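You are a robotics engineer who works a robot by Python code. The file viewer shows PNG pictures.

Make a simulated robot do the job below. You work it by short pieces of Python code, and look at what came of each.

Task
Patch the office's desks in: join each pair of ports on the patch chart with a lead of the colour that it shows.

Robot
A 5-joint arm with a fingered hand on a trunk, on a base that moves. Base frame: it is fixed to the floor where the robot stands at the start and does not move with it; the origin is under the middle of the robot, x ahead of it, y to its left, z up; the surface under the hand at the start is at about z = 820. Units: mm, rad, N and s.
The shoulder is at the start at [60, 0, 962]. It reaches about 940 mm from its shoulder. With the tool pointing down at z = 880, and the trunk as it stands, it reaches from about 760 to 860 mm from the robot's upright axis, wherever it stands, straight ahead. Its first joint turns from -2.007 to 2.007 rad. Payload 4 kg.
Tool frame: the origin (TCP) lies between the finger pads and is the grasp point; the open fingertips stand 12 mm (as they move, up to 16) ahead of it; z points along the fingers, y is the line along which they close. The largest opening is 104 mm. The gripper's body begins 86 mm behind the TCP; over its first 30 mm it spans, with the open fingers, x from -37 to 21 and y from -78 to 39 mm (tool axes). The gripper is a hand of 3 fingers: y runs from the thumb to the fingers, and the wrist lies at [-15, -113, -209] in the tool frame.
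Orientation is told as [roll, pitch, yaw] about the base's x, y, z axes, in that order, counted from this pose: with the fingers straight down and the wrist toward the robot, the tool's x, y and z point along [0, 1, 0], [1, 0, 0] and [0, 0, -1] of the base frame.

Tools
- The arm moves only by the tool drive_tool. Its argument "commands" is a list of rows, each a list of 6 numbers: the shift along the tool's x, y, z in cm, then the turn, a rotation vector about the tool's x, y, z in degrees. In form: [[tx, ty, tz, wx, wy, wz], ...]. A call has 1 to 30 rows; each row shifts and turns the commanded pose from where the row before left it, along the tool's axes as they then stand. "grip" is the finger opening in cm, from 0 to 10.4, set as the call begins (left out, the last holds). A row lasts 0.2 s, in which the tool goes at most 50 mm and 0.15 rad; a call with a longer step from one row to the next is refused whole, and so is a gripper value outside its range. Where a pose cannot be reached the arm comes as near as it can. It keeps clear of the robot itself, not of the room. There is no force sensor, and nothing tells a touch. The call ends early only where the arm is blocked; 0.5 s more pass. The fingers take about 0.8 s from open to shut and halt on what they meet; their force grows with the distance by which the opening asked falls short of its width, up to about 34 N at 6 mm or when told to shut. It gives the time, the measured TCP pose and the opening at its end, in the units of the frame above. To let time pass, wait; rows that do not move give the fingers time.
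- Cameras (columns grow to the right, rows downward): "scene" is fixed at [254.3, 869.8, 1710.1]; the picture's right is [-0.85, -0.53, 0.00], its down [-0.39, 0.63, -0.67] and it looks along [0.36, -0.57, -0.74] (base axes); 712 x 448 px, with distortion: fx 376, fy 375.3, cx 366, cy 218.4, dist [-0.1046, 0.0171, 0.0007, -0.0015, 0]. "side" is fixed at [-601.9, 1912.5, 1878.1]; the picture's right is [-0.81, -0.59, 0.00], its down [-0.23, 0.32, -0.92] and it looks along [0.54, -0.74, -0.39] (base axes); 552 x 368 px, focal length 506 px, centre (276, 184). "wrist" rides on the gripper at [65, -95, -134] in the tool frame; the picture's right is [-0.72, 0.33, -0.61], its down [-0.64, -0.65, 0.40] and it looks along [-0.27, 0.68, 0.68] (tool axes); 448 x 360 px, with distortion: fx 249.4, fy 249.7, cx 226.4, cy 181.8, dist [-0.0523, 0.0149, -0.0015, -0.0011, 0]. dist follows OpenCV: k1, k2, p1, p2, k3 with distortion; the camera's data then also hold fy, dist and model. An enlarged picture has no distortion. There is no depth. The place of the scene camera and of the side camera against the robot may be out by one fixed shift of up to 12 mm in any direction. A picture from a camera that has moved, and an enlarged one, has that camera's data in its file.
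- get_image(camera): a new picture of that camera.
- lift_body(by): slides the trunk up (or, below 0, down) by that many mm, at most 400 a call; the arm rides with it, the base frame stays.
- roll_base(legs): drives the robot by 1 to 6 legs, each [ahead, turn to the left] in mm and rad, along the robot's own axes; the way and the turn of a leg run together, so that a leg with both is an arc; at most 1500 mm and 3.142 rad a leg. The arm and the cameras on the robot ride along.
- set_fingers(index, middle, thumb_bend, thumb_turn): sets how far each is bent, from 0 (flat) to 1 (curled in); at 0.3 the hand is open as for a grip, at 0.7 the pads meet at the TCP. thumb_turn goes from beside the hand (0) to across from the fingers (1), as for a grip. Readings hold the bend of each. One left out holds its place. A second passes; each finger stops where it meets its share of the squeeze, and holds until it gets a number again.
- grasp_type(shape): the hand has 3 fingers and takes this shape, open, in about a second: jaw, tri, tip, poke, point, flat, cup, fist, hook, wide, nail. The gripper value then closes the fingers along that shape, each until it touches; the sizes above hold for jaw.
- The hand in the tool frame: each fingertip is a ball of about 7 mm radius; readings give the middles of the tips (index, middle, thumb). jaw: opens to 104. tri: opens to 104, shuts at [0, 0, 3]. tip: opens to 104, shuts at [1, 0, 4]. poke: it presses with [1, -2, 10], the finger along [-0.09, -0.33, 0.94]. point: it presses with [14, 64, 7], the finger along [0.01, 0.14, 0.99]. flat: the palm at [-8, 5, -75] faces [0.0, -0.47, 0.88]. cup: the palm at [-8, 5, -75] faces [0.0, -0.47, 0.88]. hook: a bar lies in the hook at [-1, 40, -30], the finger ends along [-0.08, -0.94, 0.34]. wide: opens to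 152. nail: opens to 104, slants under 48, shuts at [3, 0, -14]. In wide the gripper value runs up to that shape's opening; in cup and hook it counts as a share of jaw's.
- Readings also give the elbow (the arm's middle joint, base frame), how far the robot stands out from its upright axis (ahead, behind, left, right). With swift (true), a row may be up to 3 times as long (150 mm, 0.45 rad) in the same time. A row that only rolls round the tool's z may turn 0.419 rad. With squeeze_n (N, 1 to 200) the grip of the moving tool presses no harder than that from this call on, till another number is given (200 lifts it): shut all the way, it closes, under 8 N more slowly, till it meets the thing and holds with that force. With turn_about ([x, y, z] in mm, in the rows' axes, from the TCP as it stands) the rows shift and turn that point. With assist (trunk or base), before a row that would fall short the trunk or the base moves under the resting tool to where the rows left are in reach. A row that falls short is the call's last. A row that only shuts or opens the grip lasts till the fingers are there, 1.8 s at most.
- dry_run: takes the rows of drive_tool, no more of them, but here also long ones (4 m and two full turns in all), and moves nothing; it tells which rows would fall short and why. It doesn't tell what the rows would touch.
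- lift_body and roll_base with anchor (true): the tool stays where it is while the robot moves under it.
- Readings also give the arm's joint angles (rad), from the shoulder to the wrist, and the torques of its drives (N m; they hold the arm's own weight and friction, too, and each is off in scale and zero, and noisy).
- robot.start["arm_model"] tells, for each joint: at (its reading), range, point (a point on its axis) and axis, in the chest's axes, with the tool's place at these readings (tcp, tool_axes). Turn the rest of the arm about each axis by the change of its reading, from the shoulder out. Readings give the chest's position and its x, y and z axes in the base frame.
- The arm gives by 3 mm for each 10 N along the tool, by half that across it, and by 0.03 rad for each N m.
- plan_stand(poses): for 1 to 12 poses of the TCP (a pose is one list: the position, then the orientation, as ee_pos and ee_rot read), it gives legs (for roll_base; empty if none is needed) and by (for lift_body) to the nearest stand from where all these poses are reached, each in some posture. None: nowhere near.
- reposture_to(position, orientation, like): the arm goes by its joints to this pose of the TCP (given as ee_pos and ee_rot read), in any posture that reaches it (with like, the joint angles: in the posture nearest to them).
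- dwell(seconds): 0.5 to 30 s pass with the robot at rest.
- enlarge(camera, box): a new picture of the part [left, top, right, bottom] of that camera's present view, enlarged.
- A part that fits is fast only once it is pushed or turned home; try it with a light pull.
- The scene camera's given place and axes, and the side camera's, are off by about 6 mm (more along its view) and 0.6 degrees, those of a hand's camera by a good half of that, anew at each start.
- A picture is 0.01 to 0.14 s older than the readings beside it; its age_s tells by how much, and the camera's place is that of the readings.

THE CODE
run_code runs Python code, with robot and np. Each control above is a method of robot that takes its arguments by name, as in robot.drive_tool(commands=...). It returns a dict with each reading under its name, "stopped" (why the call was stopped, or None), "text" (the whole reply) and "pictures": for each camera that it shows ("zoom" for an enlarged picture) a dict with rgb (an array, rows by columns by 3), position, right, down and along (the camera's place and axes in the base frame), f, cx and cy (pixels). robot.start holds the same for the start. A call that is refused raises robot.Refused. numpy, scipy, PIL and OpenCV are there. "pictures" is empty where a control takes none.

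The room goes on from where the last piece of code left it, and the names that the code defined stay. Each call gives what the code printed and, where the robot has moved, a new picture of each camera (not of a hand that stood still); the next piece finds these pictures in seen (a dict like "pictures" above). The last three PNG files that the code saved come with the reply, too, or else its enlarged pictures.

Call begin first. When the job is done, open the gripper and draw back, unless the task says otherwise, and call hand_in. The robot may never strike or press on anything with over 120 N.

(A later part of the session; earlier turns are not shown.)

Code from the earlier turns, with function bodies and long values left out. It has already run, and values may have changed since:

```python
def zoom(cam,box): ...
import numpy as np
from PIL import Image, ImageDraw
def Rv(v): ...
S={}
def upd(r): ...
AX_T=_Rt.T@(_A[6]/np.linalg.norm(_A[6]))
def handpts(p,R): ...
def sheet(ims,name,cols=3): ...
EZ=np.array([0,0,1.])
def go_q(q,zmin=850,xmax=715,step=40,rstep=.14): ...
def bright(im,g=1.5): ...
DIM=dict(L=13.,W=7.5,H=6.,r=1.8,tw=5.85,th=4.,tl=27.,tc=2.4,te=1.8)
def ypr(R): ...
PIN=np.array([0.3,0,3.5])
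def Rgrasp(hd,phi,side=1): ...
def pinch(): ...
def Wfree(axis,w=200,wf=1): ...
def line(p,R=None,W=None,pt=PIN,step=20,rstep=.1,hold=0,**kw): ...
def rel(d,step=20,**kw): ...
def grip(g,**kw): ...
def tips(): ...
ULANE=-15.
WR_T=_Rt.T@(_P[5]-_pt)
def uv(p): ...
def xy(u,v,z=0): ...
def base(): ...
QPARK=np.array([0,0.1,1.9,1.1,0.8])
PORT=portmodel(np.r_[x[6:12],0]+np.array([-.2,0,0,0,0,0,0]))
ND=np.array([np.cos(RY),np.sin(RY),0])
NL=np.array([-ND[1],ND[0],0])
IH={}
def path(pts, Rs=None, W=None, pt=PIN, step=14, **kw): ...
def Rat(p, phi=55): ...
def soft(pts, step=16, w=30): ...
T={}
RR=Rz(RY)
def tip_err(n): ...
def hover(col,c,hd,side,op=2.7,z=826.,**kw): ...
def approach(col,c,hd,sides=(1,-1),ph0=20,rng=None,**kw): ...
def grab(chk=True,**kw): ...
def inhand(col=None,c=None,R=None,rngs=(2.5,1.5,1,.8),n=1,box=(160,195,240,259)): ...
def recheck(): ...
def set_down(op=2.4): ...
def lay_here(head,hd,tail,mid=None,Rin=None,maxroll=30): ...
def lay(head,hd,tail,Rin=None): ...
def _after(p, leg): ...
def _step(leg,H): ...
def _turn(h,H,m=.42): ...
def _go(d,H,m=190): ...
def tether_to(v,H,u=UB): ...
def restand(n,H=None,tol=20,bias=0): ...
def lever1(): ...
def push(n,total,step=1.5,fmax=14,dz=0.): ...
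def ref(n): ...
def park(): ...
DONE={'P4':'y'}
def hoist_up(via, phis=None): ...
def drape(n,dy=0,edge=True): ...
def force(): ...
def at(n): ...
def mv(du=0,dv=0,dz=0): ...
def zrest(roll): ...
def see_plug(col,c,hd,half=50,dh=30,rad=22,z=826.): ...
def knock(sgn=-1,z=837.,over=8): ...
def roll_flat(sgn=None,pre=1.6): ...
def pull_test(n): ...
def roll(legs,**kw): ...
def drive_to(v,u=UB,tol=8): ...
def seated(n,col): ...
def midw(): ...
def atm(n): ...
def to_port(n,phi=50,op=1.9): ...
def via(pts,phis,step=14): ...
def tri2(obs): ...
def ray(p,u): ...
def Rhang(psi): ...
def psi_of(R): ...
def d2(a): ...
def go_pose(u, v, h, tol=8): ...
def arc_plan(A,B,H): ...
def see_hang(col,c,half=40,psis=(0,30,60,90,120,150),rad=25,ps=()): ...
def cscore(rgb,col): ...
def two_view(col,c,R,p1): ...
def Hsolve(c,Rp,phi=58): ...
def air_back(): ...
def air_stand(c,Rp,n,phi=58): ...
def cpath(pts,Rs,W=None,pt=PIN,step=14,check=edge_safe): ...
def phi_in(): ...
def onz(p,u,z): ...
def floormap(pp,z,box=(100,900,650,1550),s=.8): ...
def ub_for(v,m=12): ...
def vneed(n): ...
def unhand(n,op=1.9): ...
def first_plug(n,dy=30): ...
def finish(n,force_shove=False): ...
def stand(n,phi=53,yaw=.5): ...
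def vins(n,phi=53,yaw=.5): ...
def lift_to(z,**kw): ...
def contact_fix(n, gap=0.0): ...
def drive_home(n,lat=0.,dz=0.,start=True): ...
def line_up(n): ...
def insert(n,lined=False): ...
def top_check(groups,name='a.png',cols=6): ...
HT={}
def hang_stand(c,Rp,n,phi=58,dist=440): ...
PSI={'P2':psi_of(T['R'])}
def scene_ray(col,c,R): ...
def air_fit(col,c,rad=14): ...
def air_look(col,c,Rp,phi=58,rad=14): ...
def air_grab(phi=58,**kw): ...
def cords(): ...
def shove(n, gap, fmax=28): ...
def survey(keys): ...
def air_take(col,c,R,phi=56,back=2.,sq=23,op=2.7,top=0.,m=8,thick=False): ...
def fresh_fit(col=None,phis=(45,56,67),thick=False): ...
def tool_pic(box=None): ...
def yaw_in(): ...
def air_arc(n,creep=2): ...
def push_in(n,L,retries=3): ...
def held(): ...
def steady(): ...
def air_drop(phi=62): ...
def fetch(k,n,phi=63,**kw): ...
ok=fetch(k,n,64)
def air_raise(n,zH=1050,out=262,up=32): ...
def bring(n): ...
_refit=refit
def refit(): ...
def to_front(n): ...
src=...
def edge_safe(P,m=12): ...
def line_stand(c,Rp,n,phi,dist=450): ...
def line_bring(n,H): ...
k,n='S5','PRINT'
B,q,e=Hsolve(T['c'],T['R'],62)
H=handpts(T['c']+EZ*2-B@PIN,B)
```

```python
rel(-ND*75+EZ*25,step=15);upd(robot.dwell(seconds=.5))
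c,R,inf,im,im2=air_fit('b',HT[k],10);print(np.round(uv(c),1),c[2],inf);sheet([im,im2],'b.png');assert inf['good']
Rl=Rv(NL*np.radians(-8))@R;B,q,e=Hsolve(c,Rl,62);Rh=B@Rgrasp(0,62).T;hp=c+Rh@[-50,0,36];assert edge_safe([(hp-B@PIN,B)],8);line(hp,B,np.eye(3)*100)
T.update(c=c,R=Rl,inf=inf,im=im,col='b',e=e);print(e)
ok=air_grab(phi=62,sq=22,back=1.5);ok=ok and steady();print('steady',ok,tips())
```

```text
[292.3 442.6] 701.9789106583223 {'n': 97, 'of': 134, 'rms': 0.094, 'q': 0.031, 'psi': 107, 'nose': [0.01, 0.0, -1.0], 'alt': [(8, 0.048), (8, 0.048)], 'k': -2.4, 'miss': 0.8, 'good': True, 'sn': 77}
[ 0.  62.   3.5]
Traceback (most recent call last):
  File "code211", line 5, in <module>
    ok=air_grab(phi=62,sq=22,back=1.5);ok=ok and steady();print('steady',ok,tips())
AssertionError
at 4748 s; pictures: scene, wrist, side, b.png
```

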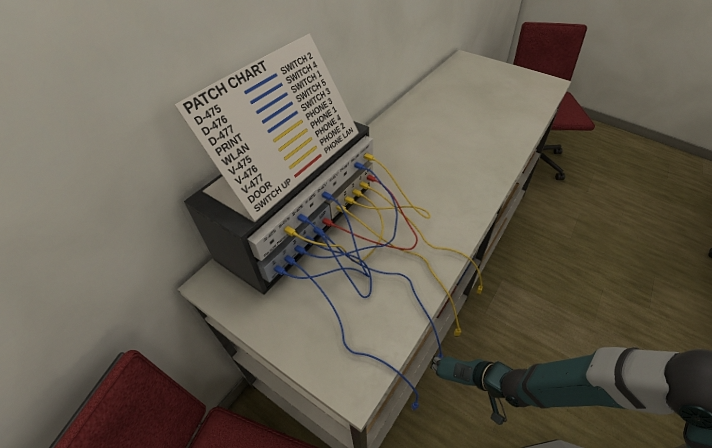

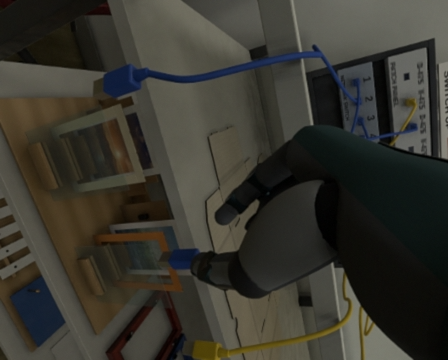

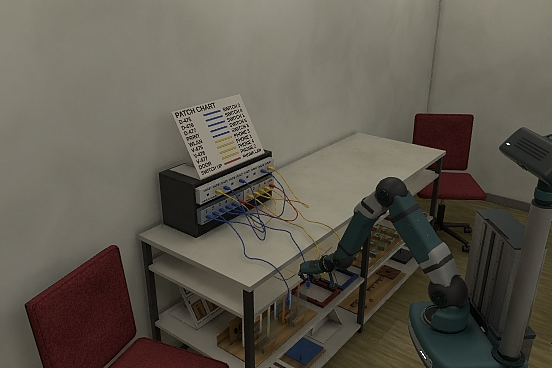

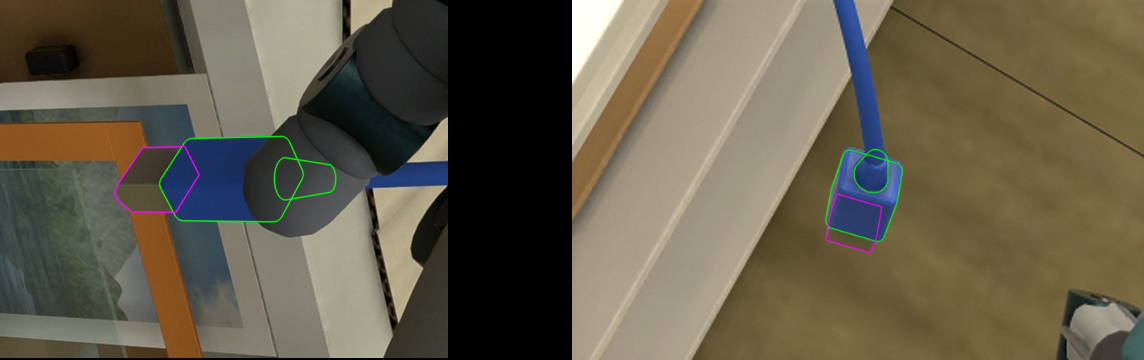

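```python
T['c']=(c*.6+HT[k]*.4);T['inf']['q']=.02
ok=air_grab(phi=62,sq=22,back=1.5);ok=ok and steady();print('steady',ok,tips())
```

```text
hand vs plug [ 0.  62.   3.5]
{'n': 78, 'of': 152, 'rms': 0.085, 'yaw': 8.9, 'phi': 57.8, 'roll': 2.4, 'pinch': [1.2, -0.3, -2.8], 'tips': 23.6}
held True
{'n': 77, 'of': 151, 'rms': 0.094, 'yaw': 9.1, 'phi': 57.6, 'roll': 2.4, 'pinch': [1.2, -0.3, -2.8], 'tips': 23.6}
{'n': 76, 'of': 153, 'rms': 0.091, 'yaw': 9.3, 'phi': 57.3, 'roll': 3.7, 'pinch': [1.2, -0.4, -2.9], 'tips': 23.6}
steady True [[  0.9  10.5   4.4]
 [ -9.4  -3.6 -57.1]
 [ -1.1 -13.    3. ]]
at 4755 s; pictures: scene, wrist, side, a.png
```

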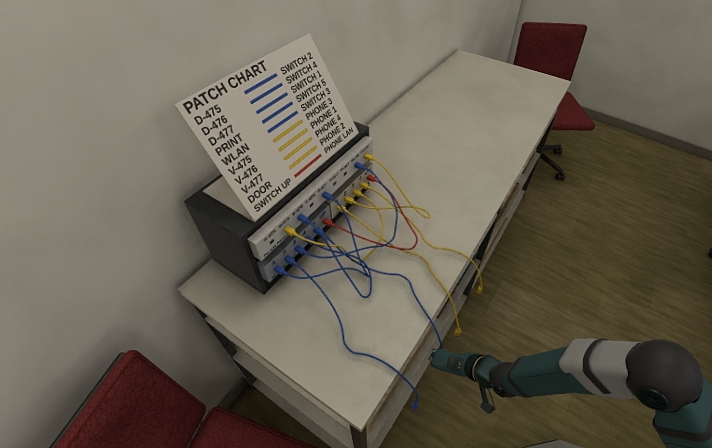

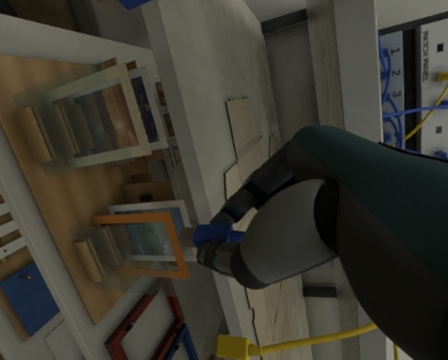

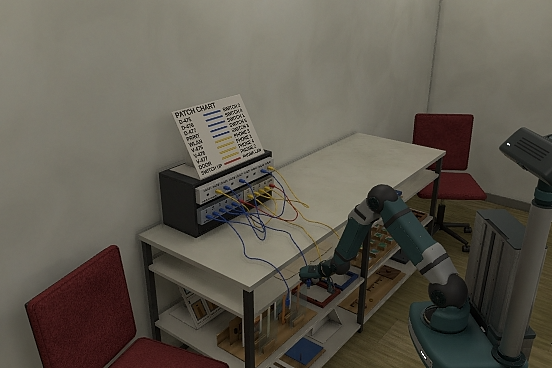

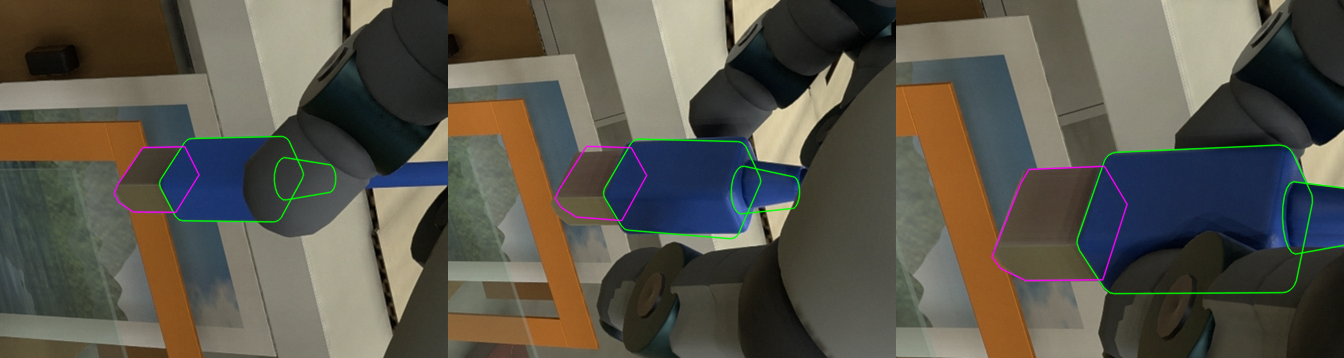

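```python
src='''
def regrip(want=(-1.8,0,.3),sq=22,op=2.4):
    Tp=tips();po=IH['R'].T@((Tp[0]+Tp[2])/2-IH['c']);d=np.array(want)-po;d[1]=0;Rw=S['R']@IH['R']
    grip(op);rel(Rw@d,step=3);upd(robot.dwell(seconds=.6));grip(0,squeeze_n=sq);upd(robot.dwell(seconds=.8))
    return fresh_fit(phis=(50,58,66)) and steady()
'''
open('lib14.py','a').write(src);exec(src)
ok=regrip();print(ok,tips())
```

```text
{'n': 64, 'of': 147, 'rms': 0.12, 'yaw': 2.7, 'phi': 58.9, 'roll': -5.7, 'pinch': [-4.1, 0.6, -4.6], 'tips': 20.6}
{'n': 66, 'of': 146, 'rms': 0.129, 'yaw': 2.2, 'phi': 59.4, 'roll': -6.3, 'pinch': [-4.0, 0.6, -4.8], 'tips': 20.6}
{'n': 64, 'of': 146, 'rms': 0.127, 'yaw': 2.4, 'phi': 59.0, 'roll': -6.2, 'pinch': [-3.9, 0.6, -4.7], 'tips': 20.6}
False [[  0.8   8.8   3.8]
 [ -9.5  -0.9 -59.2]
 [ -0.2 -11.8   3. ]]
at 4761 s; pictures: scene, wrist, side, c.png
```

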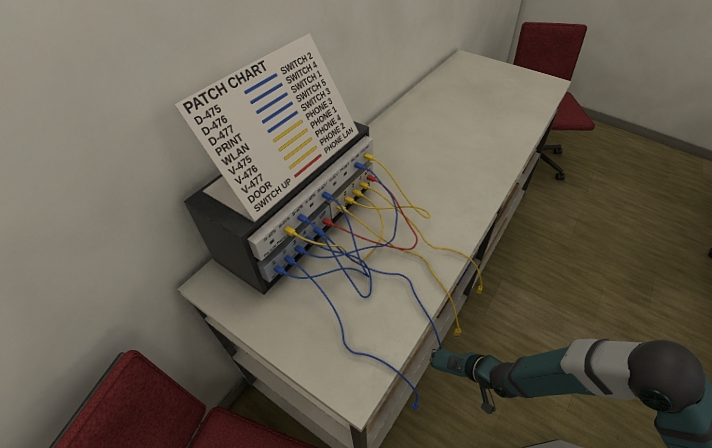

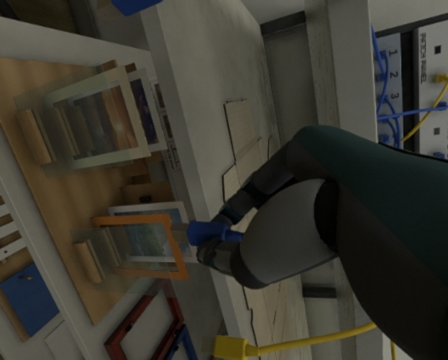

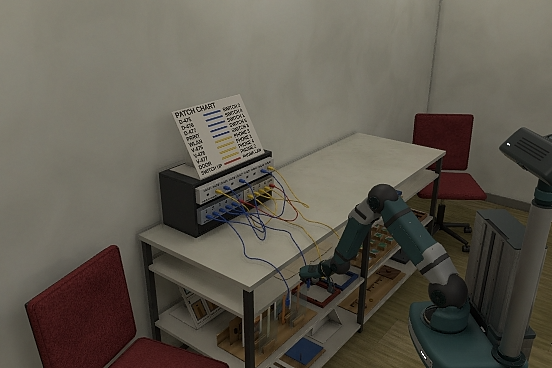

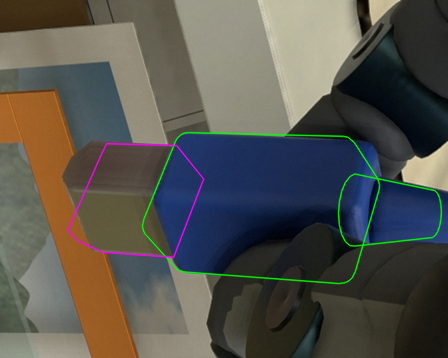

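```python
air_drop(62);rel(-ND*55+EZ*62,step=15);upd(robot.dwell(seconds=1.))
c,R,inf,im,im2=air_fit('b',T['c'],10);print(np.round(uv(c),1),c[2],inf);sheet([im,im2],'b.png')
```

```text
[288.9 444. ] 703.2963777324157 {'n': 139, 'of': 144, 'rms': 0.093, 'q': 0.011, 'psi': 161, 'nose': [-0.06, 0.01, -1.0], 'alt': [(151, 0.022), (93, 0.023)], 'k': -0.7, 'miss': 0.5, 'good': True, 'sn': 76}
at 4768 s; pictures: scene, wrist, side, b.png
```

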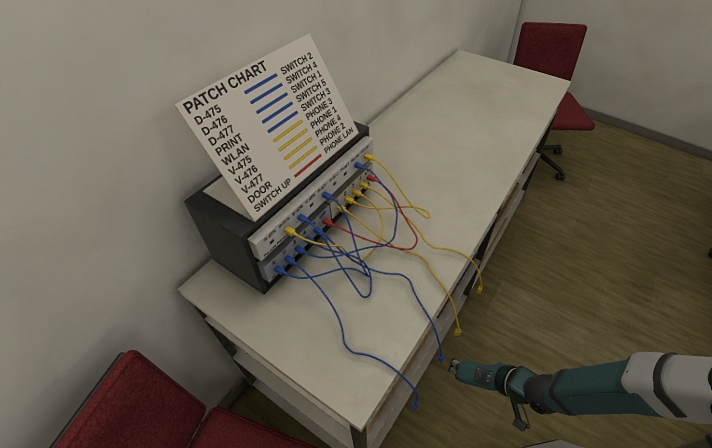

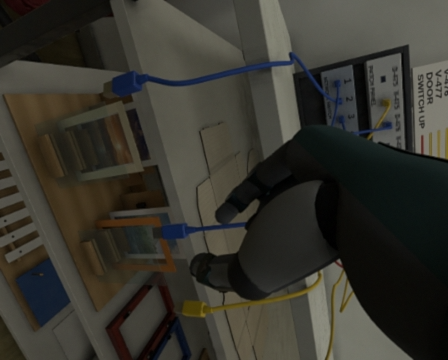

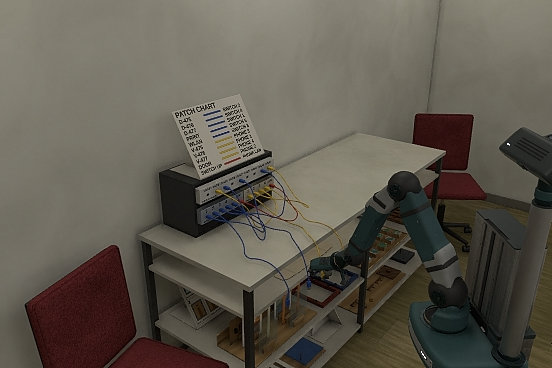

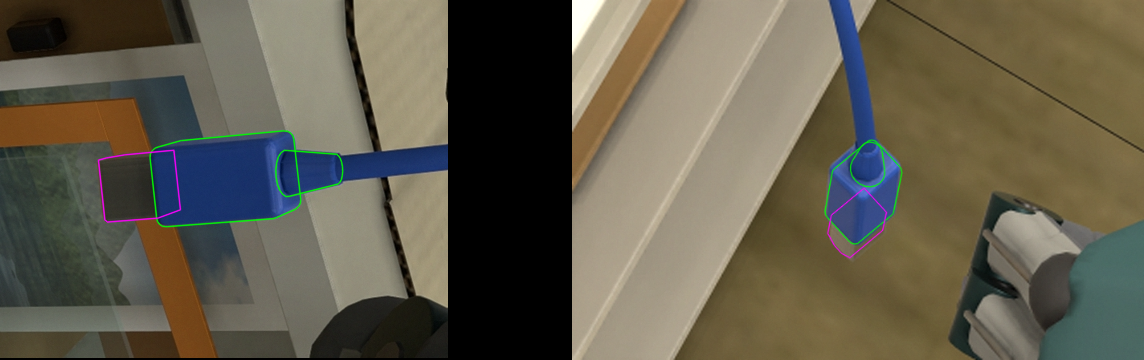

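```python
HT[k]=c;PSI[k]=psi_of(R);soft([pinch()-ND*20+EZ*130],step=25)
ok=fetch(k,n,63)
```

```text
stand [-129.   34.] 430 [116.  40. -64.] [497. 341.] 698
[290.1 442.4] 703.0 {'n': 140, 'of': 152, 'rms': 0.08, 'q': 0.013, 'psi': 162, 'nose': [-0.09, 0.04, -0.99], 'alt': [(162, 0.013), (162, 0.013)], 'k': 1.2, 'miss': 1.2, 'good': True, 'sn': 77} hand [-0.  63.  -7.3]
hand vs plug [-0.  63.  -7.3]
{'n': 79, 'of': 149, 'rms': 0.071, 'yaw': 5.3, 'phi': 61.5, 'roll': -1.3, 'pinch': [-2.9, -0.2, -0.2], 'tips': 24.0}
held True
{'n': 79, 'of': 149, 'rms': 0.078, 'yaw': 5.3, 'phi': 61.5, 'roll': -1.1, 'pinch': [-2.9, -0.2, -0.2], 'tips': 24.0}
{'n': 79, 'of': 149, 'rms': 0.079, 'yaw': 5.3, 'phi': 61.5, 'roll': -0.9, 'pinch': [-2.8, -0.3, -0.3], 'tips': 24.0}
steady True [[  1.2  10.7   3.5]
 [ -7.3  -3.1 -57.2]
 [ -0.1 -13.3   2.8]]
at 4801 s; pictures: scene, wrist, side, a.png
```

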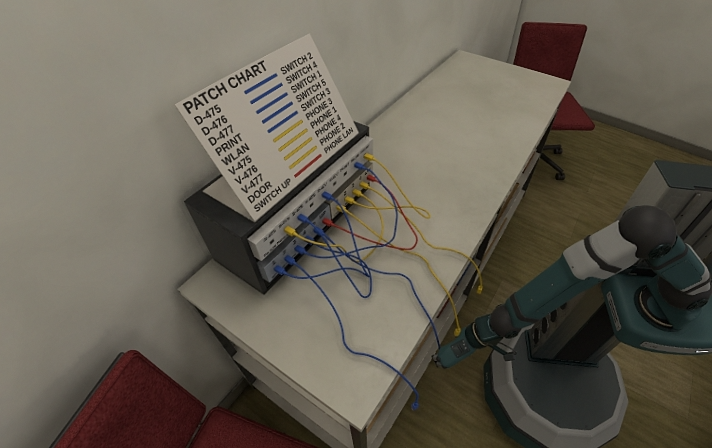

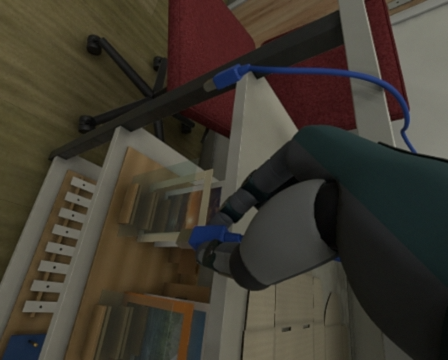

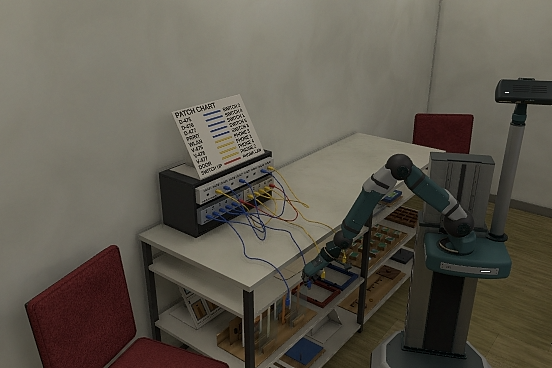

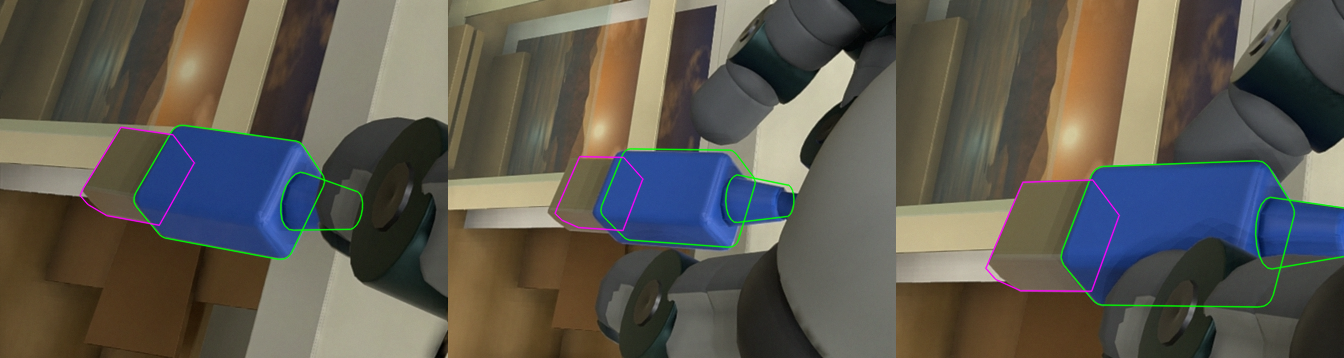

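```python
import datetime;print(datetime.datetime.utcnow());print(k,n)
bring(n)
```

```text
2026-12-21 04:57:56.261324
S5 PRINT
H [519. 352.] C [519. 352.] r 721 plug [ 61.  -31.8  -6.7]
{'n': 69, 'of': 145, 'rms': 0.079, 'yaw': 2.3, 'phi': 61.7, 'roll': 0.9, 'pinch': [-4.8, 0.2, 1.0], 'tips': 23.3}
Traceback (most recent call last):
  File "code216", line 2, in <module>
    bring(n)
    ~~~~~^^^
AssertionError
at 4811 s; pictures: scene, wrist, side, c.png
```

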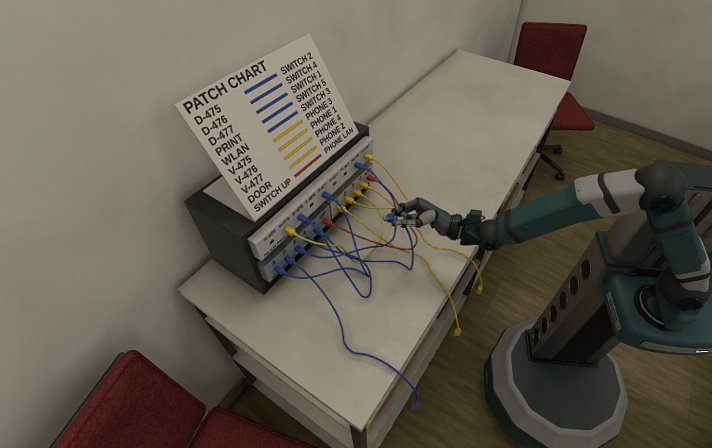

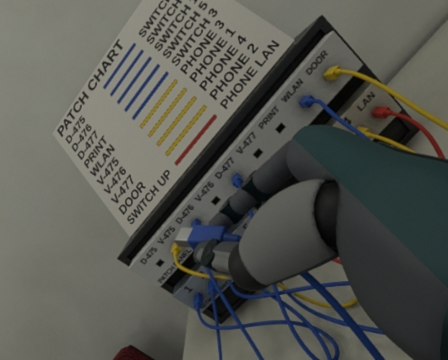

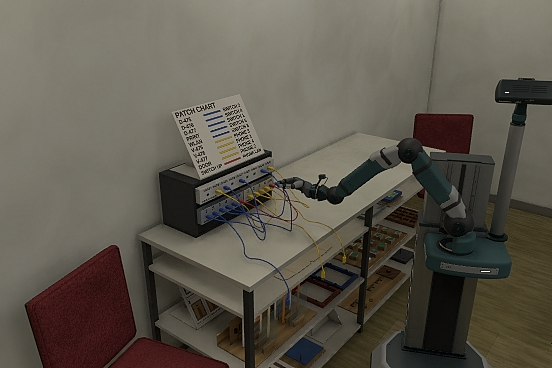

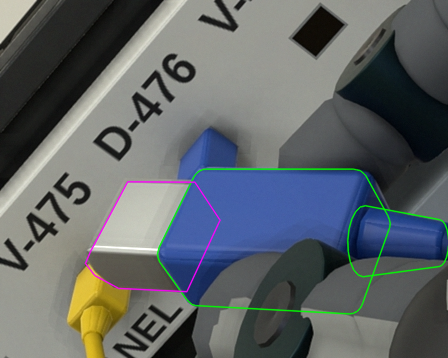

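```python
import re,glob
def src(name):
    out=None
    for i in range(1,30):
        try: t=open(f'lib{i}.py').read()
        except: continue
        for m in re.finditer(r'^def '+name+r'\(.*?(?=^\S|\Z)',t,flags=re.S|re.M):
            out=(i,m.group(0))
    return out
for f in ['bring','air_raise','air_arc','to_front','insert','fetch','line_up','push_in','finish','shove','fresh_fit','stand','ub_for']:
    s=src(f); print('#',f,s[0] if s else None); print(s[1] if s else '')
```

```text
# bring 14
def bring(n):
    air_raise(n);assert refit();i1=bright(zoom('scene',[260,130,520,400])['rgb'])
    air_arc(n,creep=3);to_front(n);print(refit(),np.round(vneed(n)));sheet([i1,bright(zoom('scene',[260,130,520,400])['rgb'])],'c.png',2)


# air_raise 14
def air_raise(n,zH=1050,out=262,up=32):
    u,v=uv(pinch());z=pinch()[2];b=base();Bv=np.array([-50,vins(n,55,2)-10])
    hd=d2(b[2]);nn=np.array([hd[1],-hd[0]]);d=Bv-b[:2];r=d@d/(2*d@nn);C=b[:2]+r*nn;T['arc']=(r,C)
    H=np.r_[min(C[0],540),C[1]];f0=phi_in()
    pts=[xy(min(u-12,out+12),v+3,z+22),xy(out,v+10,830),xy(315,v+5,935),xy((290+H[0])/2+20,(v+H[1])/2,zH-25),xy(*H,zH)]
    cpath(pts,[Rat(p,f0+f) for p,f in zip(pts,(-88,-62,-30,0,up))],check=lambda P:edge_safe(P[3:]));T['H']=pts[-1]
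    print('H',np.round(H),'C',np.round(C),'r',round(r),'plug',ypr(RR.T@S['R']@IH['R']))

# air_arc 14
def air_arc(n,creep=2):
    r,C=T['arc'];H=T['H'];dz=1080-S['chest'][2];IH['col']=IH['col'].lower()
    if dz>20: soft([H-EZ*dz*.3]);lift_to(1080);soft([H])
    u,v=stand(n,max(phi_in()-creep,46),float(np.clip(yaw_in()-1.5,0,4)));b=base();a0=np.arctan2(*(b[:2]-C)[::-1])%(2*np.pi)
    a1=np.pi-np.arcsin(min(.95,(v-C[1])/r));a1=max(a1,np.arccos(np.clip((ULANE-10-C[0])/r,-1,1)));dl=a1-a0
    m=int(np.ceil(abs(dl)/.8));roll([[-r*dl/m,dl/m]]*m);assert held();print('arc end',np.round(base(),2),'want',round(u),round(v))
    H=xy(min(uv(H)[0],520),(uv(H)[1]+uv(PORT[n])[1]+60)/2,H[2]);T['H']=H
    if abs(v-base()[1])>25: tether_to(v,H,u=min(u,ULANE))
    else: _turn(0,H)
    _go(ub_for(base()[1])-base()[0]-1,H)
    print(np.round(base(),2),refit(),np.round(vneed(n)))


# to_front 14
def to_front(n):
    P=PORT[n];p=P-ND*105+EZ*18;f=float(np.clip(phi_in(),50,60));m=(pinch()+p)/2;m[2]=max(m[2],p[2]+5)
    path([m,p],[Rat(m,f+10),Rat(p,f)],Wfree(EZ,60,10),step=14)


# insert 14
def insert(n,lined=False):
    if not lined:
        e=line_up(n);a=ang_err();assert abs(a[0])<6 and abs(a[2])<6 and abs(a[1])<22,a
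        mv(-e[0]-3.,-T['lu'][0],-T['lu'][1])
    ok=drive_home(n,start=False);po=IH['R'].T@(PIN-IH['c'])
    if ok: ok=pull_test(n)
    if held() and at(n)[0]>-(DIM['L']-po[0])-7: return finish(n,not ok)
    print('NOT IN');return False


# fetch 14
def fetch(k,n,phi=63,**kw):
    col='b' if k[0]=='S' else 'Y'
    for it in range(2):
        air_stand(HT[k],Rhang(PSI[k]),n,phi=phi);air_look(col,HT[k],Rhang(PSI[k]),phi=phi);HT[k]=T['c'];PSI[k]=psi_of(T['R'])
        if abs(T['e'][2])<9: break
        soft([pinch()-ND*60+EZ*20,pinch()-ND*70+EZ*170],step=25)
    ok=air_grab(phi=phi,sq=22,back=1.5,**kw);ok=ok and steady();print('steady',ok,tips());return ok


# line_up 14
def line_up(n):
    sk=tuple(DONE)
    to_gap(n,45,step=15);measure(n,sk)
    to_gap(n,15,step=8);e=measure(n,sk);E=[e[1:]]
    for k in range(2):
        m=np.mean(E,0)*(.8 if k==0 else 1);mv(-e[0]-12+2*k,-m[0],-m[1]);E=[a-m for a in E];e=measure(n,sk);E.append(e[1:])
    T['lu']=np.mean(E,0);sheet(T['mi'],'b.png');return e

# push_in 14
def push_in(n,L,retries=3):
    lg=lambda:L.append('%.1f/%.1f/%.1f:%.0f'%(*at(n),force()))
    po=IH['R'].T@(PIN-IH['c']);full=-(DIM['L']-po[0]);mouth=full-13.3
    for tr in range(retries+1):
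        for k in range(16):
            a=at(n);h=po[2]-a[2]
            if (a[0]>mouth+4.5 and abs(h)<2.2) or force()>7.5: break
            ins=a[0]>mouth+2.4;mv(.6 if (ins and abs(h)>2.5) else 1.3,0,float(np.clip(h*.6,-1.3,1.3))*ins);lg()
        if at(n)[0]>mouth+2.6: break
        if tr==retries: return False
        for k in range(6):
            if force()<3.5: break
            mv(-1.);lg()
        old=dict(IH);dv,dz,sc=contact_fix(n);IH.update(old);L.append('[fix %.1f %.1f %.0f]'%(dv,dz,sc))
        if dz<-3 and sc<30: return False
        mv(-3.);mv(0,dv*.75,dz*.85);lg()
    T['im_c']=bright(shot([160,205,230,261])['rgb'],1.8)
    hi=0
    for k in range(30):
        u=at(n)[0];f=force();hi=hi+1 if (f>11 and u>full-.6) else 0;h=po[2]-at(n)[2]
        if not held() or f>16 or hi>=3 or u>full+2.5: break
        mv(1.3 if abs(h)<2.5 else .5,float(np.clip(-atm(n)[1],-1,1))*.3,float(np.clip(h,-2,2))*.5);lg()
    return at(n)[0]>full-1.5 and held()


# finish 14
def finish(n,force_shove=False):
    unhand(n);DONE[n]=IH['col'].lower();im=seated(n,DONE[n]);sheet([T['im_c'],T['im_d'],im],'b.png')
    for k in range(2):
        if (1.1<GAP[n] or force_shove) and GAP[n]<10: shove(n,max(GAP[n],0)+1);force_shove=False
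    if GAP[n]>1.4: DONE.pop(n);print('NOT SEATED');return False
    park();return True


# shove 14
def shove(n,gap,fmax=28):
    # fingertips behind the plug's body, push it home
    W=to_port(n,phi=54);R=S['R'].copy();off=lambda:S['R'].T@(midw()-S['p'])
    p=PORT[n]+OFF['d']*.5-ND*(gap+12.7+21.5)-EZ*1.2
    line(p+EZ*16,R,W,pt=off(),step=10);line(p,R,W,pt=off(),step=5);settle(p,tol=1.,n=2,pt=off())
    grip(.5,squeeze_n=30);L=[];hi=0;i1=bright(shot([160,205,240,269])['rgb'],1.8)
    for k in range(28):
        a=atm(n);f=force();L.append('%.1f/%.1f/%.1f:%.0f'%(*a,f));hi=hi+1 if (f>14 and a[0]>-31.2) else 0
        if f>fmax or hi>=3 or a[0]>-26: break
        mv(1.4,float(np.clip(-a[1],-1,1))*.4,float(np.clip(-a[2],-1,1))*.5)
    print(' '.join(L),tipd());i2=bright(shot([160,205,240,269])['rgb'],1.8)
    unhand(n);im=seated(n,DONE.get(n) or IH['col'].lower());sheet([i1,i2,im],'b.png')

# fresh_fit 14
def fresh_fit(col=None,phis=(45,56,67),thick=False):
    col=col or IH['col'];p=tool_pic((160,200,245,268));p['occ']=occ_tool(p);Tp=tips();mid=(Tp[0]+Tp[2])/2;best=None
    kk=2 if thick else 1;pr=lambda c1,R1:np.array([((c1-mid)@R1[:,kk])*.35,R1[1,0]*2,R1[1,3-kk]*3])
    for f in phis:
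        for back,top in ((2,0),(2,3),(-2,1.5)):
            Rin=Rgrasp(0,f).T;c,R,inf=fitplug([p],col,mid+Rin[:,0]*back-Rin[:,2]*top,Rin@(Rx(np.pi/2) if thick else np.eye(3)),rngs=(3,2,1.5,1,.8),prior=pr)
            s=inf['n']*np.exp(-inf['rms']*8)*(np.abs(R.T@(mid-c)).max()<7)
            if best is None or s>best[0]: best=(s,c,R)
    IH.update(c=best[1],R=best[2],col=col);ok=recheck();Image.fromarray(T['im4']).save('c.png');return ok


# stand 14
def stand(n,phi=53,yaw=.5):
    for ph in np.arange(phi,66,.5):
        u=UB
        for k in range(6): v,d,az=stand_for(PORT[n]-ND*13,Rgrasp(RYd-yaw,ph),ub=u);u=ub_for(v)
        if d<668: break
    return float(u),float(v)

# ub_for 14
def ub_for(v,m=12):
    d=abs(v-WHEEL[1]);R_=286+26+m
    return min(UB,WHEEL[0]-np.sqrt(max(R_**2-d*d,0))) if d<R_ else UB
at 4811 s; pictures: none, as the robot has not moved
```

```python
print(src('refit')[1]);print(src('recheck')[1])
print(held(),fresh_fit(),IH['col'])
```

```text
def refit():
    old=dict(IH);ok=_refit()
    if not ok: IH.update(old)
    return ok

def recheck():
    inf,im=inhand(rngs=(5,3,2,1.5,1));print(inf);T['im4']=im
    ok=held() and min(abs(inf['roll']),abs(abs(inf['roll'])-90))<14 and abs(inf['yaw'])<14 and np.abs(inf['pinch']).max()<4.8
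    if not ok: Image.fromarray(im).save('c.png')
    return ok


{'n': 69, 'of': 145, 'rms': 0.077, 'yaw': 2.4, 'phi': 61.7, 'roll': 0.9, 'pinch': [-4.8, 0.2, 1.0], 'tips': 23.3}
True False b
at 4811 s; pictures: c.png
```

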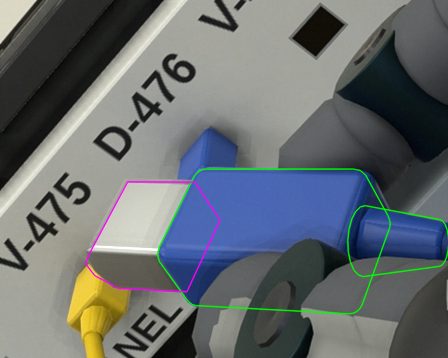

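```python
print(DIM)
s15='''
def recheck():
    inf,im=inhand(rngs=(5,3,2,1.5,1));print(inf);T['im4']=im
    pn=np.abs(inf['pinch'])
    ok=held() and min(abs(inf['roll']),abs(abs(inf['roll'])-90))<14 and abs(inf['yaw'])<14 and pn[1:].max()<4.8 and pn[0]<6.8
    if not ok: Image.fromarray(im).save('c.png')
    return ok
'''
open('lib15.py','w').write(s15);exec(s15)
assert refit();i1=bright(zoom('scene',[260,130,520,400])['rgb'])
air_arc(n,creep=3);to_front(n);print(refit(),np.round(vneed(n)));sheet([i1,bright(zoom('scene',[260,130,520,400])['rgb'])],'c.png',2)
```

```text
{'L': 12.7, 'W': 7.4, 'H': 5.7, 'r': 1.8, 'tw': 5.7, 'th': 3.95, 'tl': 26.0, 'tc': 2.4, 'te': 1.3}
{'n': 70, 'of': 145, 'rms': 0.078, 'yaw': 2.3, 'phi': 61.8, 'roll': 0.9, 'pinch': [-4.8, 0.2, 1.0], 'tips': 23.3}
arc end [-66.41 746.59   0.94] want 44 757
{'n': 70, 'of': 148, 'rms': 0.119, 'yaw': 3.0, 'phi': 61.4, 'roll': -0.5, 'pinch': [-3.3, 0.6, -0.6], 'tips': 23.1}
[ 43.43 747.93   0.  ] True [747. 568. -43.]
{'n': 67, 'of': 149, 'rms': 0.075, 'yaw': 2.3, 'phi': 59.3, 'roll': -0.0, 'pinch': [-2.0, 0.1, -0.9], 'tips': 23.0}
True [754. 576. -43.]
at 4835 s; pictures: scene, wrist, side, c.png
```

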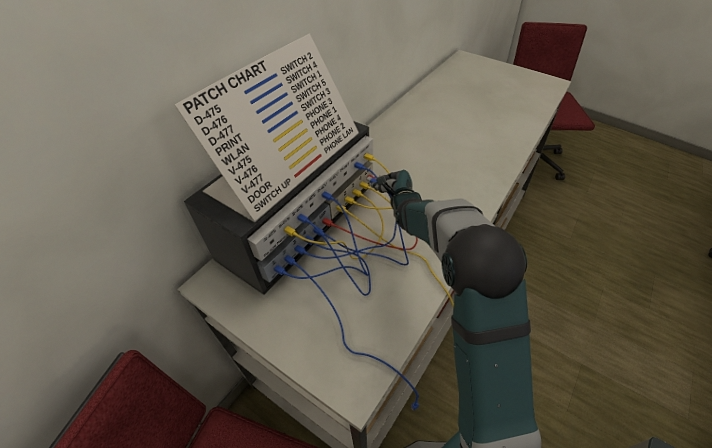

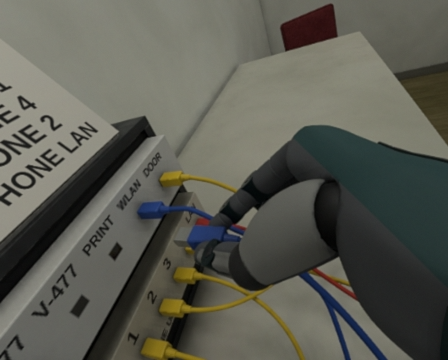

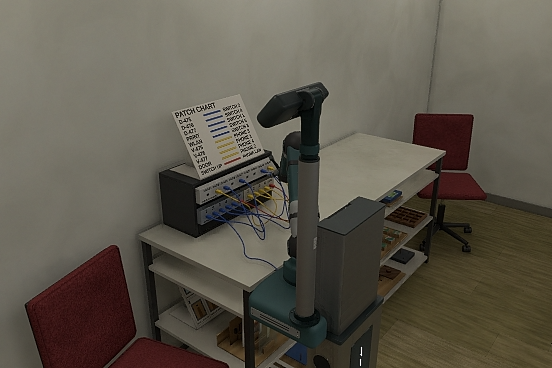

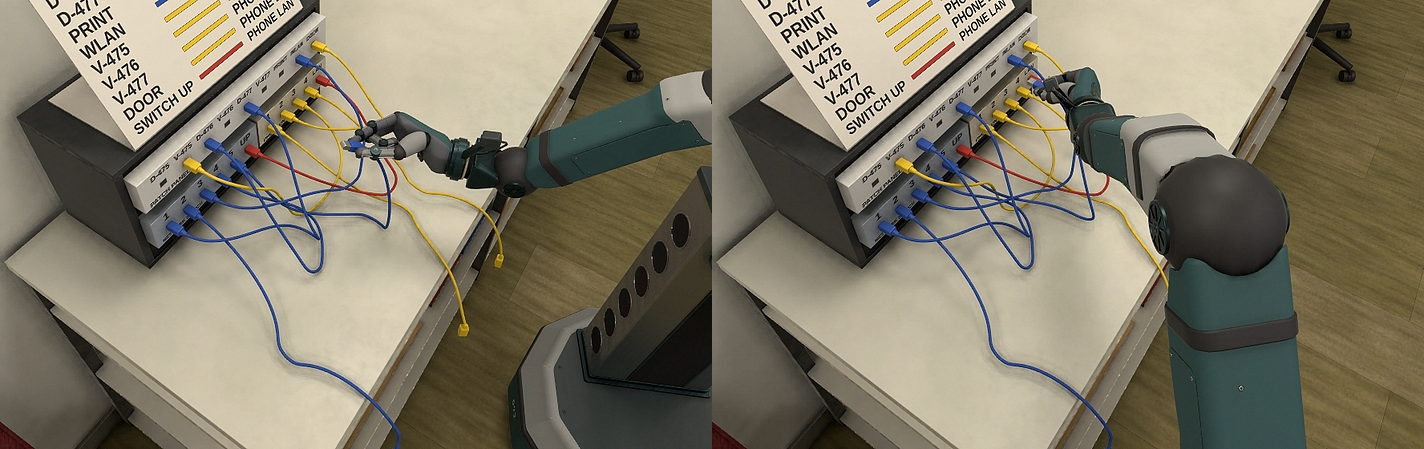

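```python
ok=insert(n);print(ok,DONE)
```

```text
PRINT tip [-45.3    1.58   3.81] ang [0.7 3.9 0.7] off [-0.1  0.7 -0.7] ['PRINT'] [71, 0.073, 3.2, 58.0, 1.2, [-2.2, 0.2, -0.6]]
PRINT tip [-15.03   0.38  -1.25] ang [-0.9 -2.5 -0.4] off [-0.3  0.7 -1.7] ['PRINT'] [49, 0.068, 2.7, 58.8, 0.1, [-1.9, -0.0, -1.1]]
PRINT tip [-12.08  -0.19  -0.12] ang [ 0.1 -2.6 -0.7] off [0.3 0.9 0.8] ['PRINT'] [57, 0.089, 2.4, 59.0, 0.5, [-2.1, 0.2, -0.8]]
PRINT tip [-10.53   0.05  -0.18] ang [-0.4 -3.6 -0.1] off [ 0.1  0.8 -0.1] ['PRINT'] [61, 0.087, 2.9, 58.4, 0.7, [-2.2, 0.3, -0.6]]
-30.0/-2.9/-0.1:0 -28.2/-3.7/-0.8:-0 -28.2/-2.0/-0.7:1 -27.1/-3.0/-1.2:2 -26.0/-2.5/-0.9:3 -25.6/-2.7/-1.3:5 -23.7/-2.8/-1.5:4 -22.9/-1.5/-0.6:7 -22.3/-1.9/-0.3:6 -21.8/-2.5/-0.7:8 -20.8/-2.2/-0.0:13 -20.6/-2.1/-0.0:14 -20.3/-2.4/-0.2:14 -19.6/-3.3/-0.7:17 | full -15.9
PRINT gap 4.2 [-0.6  0.5] [ 1.6 -0.8 -0. ] {'n': 108, 'of': 151, 'rms': 0.183} []
-40.9/0.9/-0.5:0 -39.8/2.1/-0.2:3 -37.8/2.2/-0.4:5 -37.9/1.2/-0.7:5 -37.1/1.6/-0.3:8 -36.4/-0.2/0.8:10 -36.0/0.1/0.6:12 -34.2/-0.7/0.8:13 -33.3/0.6/-0.8:15 -32.4/0.6/-0.0:11 -29.8/0.9/1.1:11 -29.7/0.7/0.6:12 -30.1/-0.0/-0.7:15 -30.0/-0.0/-0.8:19 -29.6/-0.1/-0.3:23 19.7
PRINT gap -1.1 [-0.   0.1] [ 0.6 -1.4 -0.1] {'n': 114, 'of': 153, 'rms': 0.149} []
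True {'P4': 'y', 'P3': 'y', 'P2': 'y', 'P1': 'y', 'UP': 'r', 'LAN': 'r', 'S5': 'b', 'S4': 'b', 'S3': 'b', 'S2': 'b', 'S1': 'b', 'DOOR': 'y', 'V475': 'y', 'WLAN': 'b', 'D477': 'b', 'D476': 'b', 'PRINT': 'b'}
at 4876 s; pictures: scene, wrist, side, b.png
```

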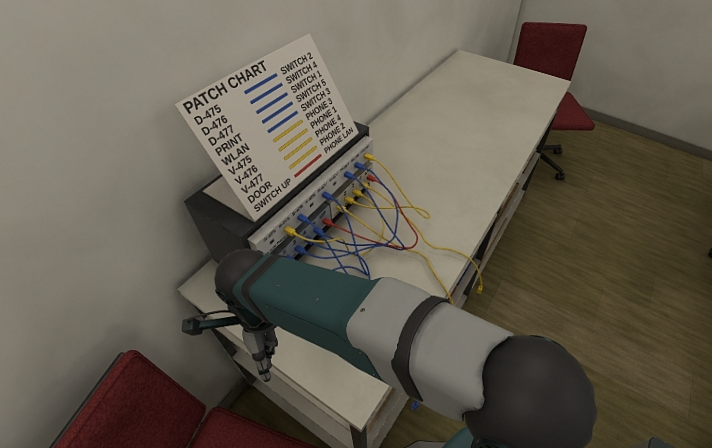

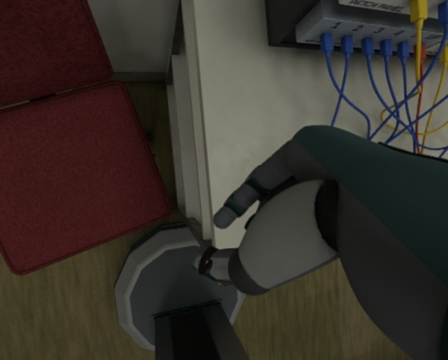

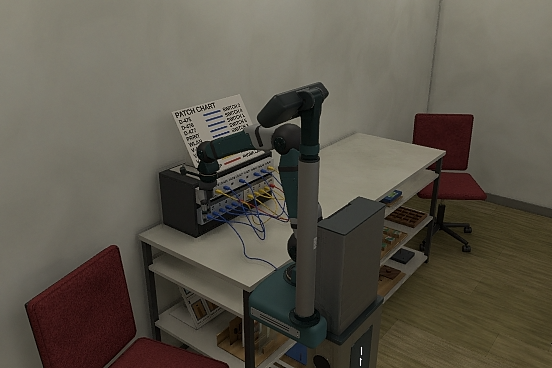

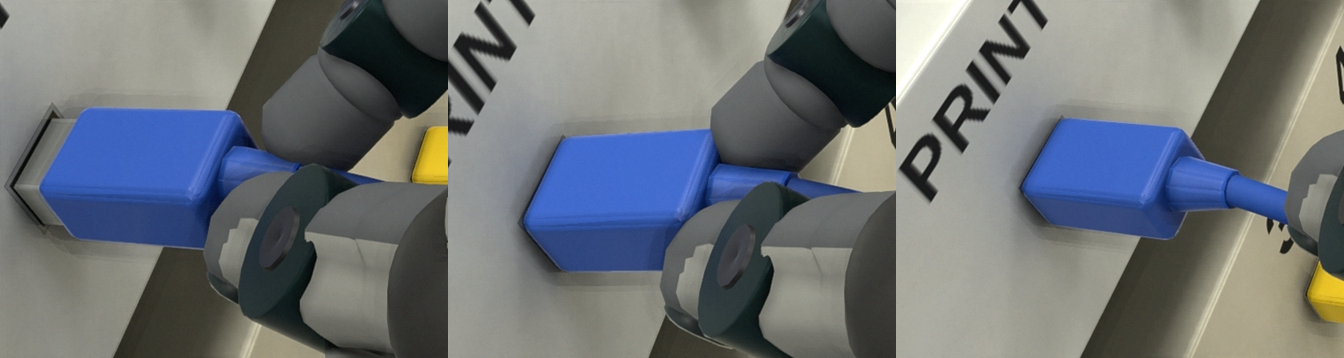

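```python
roll([[-200,0]]);cords()
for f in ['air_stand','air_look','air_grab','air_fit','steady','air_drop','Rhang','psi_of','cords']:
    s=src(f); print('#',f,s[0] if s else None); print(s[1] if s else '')
print({q:(np.round(uv(HT[q])),round(HT[q][2]),round(PSI[q])) for q in HT})
```

```text
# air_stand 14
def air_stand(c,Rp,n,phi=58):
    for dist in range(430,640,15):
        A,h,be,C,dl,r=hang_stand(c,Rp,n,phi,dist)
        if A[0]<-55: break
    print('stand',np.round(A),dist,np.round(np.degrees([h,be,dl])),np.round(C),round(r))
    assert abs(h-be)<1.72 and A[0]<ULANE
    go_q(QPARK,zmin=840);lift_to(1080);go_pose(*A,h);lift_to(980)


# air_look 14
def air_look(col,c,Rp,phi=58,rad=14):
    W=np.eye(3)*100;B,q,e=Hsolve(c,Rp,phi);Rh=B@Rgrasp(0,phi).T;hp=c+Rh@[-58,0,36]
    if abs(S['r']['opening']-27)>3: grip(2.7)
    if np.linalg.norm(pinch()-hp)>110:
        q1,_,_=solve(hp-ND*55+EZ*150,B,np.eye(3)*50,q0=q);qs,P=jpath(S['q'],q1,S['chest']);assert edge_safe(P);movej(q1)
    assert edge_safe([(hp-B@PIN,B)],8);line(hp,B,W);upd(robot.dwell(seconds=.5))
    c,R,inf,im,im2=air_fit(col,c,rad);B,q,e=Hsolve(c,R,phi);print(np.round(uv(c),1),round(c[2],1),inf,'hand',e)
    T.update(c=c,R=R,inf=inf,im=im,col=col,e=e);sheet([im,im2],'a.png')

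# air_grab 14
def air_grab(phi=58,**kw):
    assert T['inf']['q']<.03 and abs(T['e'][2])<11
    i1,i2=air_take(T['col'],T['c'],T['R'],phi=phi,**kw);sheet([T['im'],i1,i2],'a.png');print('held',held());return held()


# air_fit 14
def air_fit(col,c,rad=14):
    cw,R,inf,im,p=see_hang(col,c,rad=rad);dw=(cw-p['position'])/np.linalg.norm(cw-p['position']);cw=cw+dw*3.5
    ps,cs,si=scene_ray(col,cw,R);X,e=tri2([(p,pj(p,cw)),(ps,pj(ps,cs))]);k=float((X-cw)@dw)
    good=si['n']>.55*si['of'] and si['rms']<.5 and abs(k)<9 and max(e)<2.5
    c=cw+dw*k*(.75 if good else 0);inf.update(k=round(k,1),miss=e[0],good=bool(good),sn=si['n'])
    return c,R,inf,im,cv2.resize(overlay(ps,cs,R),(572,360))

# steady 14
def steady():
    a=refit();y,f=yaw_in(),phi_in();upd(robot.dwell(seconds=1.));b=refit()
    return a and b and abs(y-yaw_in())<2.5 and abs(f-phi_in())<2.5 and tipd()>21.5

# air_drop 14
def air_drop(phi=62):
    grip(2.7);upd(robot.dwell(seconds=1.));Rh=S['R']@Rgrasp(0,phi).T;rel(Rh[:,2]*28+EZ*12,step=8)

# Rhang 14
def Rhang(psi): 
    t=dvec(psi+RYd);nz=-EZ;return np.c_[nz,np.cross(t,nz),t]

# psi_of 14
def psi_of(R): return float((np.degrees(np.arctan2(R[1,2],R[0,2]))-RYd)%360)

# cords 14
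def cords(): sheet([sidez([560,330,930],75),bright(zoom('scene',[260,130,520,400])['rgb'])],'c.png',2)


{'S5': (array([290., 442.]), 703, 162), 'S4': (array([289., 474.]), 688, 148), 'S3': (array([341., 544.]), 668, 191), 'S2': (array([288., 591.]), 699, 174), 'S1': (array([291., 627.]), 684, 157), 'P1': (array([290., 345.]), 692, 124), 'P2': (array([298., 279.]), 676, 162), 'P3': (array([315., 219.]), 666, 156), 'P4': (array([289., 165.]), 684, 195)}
at 4877 s; pictures: scene, wrist, side, c.png
```

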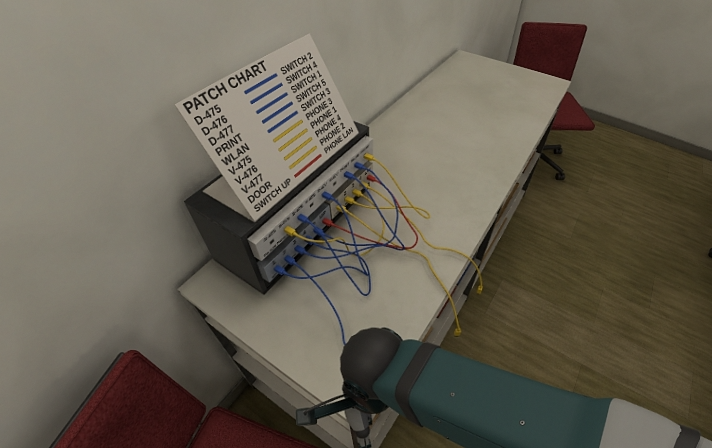

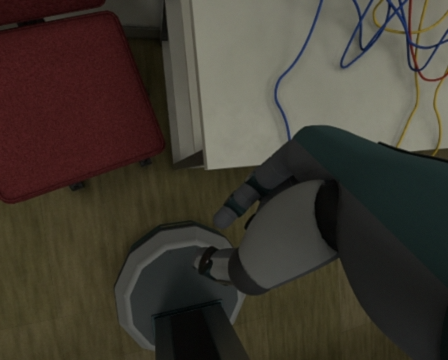

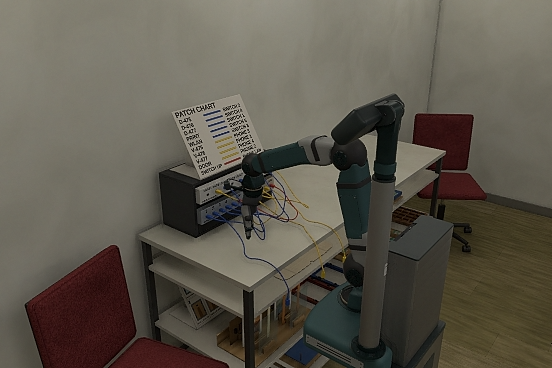

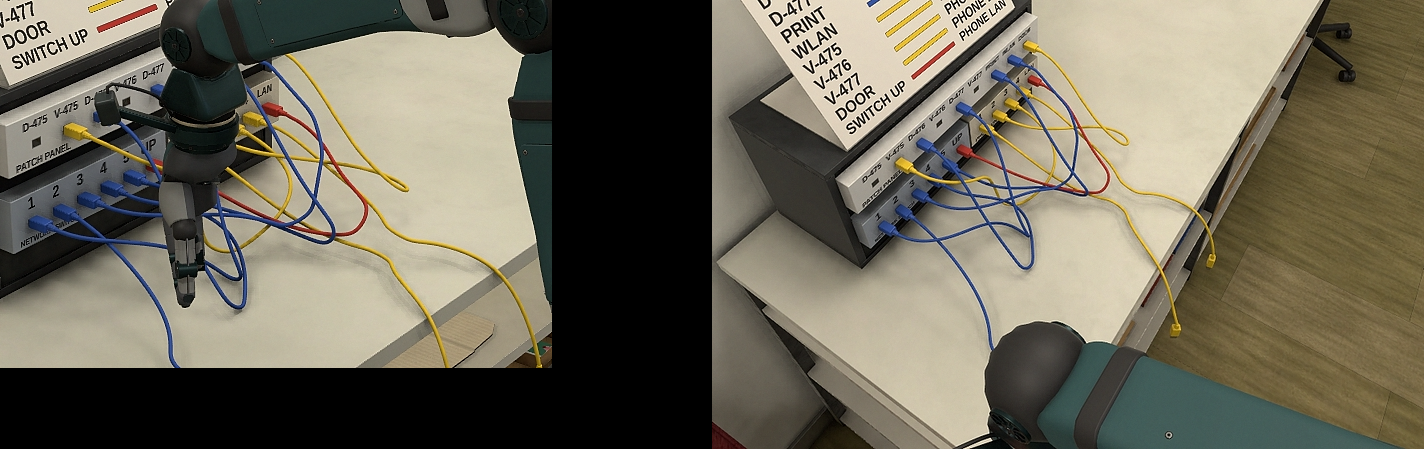

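```python
k='P1';n='V476';col='Y';phi=62
air_stand(HT[k],Rhang(PSI[k]),n,phi=phi);air_look(col,HT[k],Rhang(PSI[k]),phi=phi)
print(psi_of(T['R']),T['e'],T['inf'])
```

```text
stand [-275.  276.] 430 [ 97.   2. -53.] [494. 373.] 775
[287.4 344.1] 696.9 {'n': 121, 'of': 145, 'rms': 0.072, 'q': 0.019, 'psi': 124, 'nose': [-0.01, 0.01, -1.0], 'alt': [(124, 0.019), (124, 0.02)], 'k': -4.2, 'miss': 0.7, 'good': False, 'sn': 3} hand [-0.  62.  -0.3]
124.00555347938702 [-0.  62.  -0.3] {'n': 121, 'of': 145, 'rms': 0.072, 'q': 0.019, 'psi': 124, 'nose': [-0.01, 0.01, -1.0], 'alt': [(124, 0.019), (124, 0.02)], 'k': -4.2, 'miss': 0.7, 'good': False, 'sn': 3}
at 4901 s; pictures: scene, wrist, side, a.png
```

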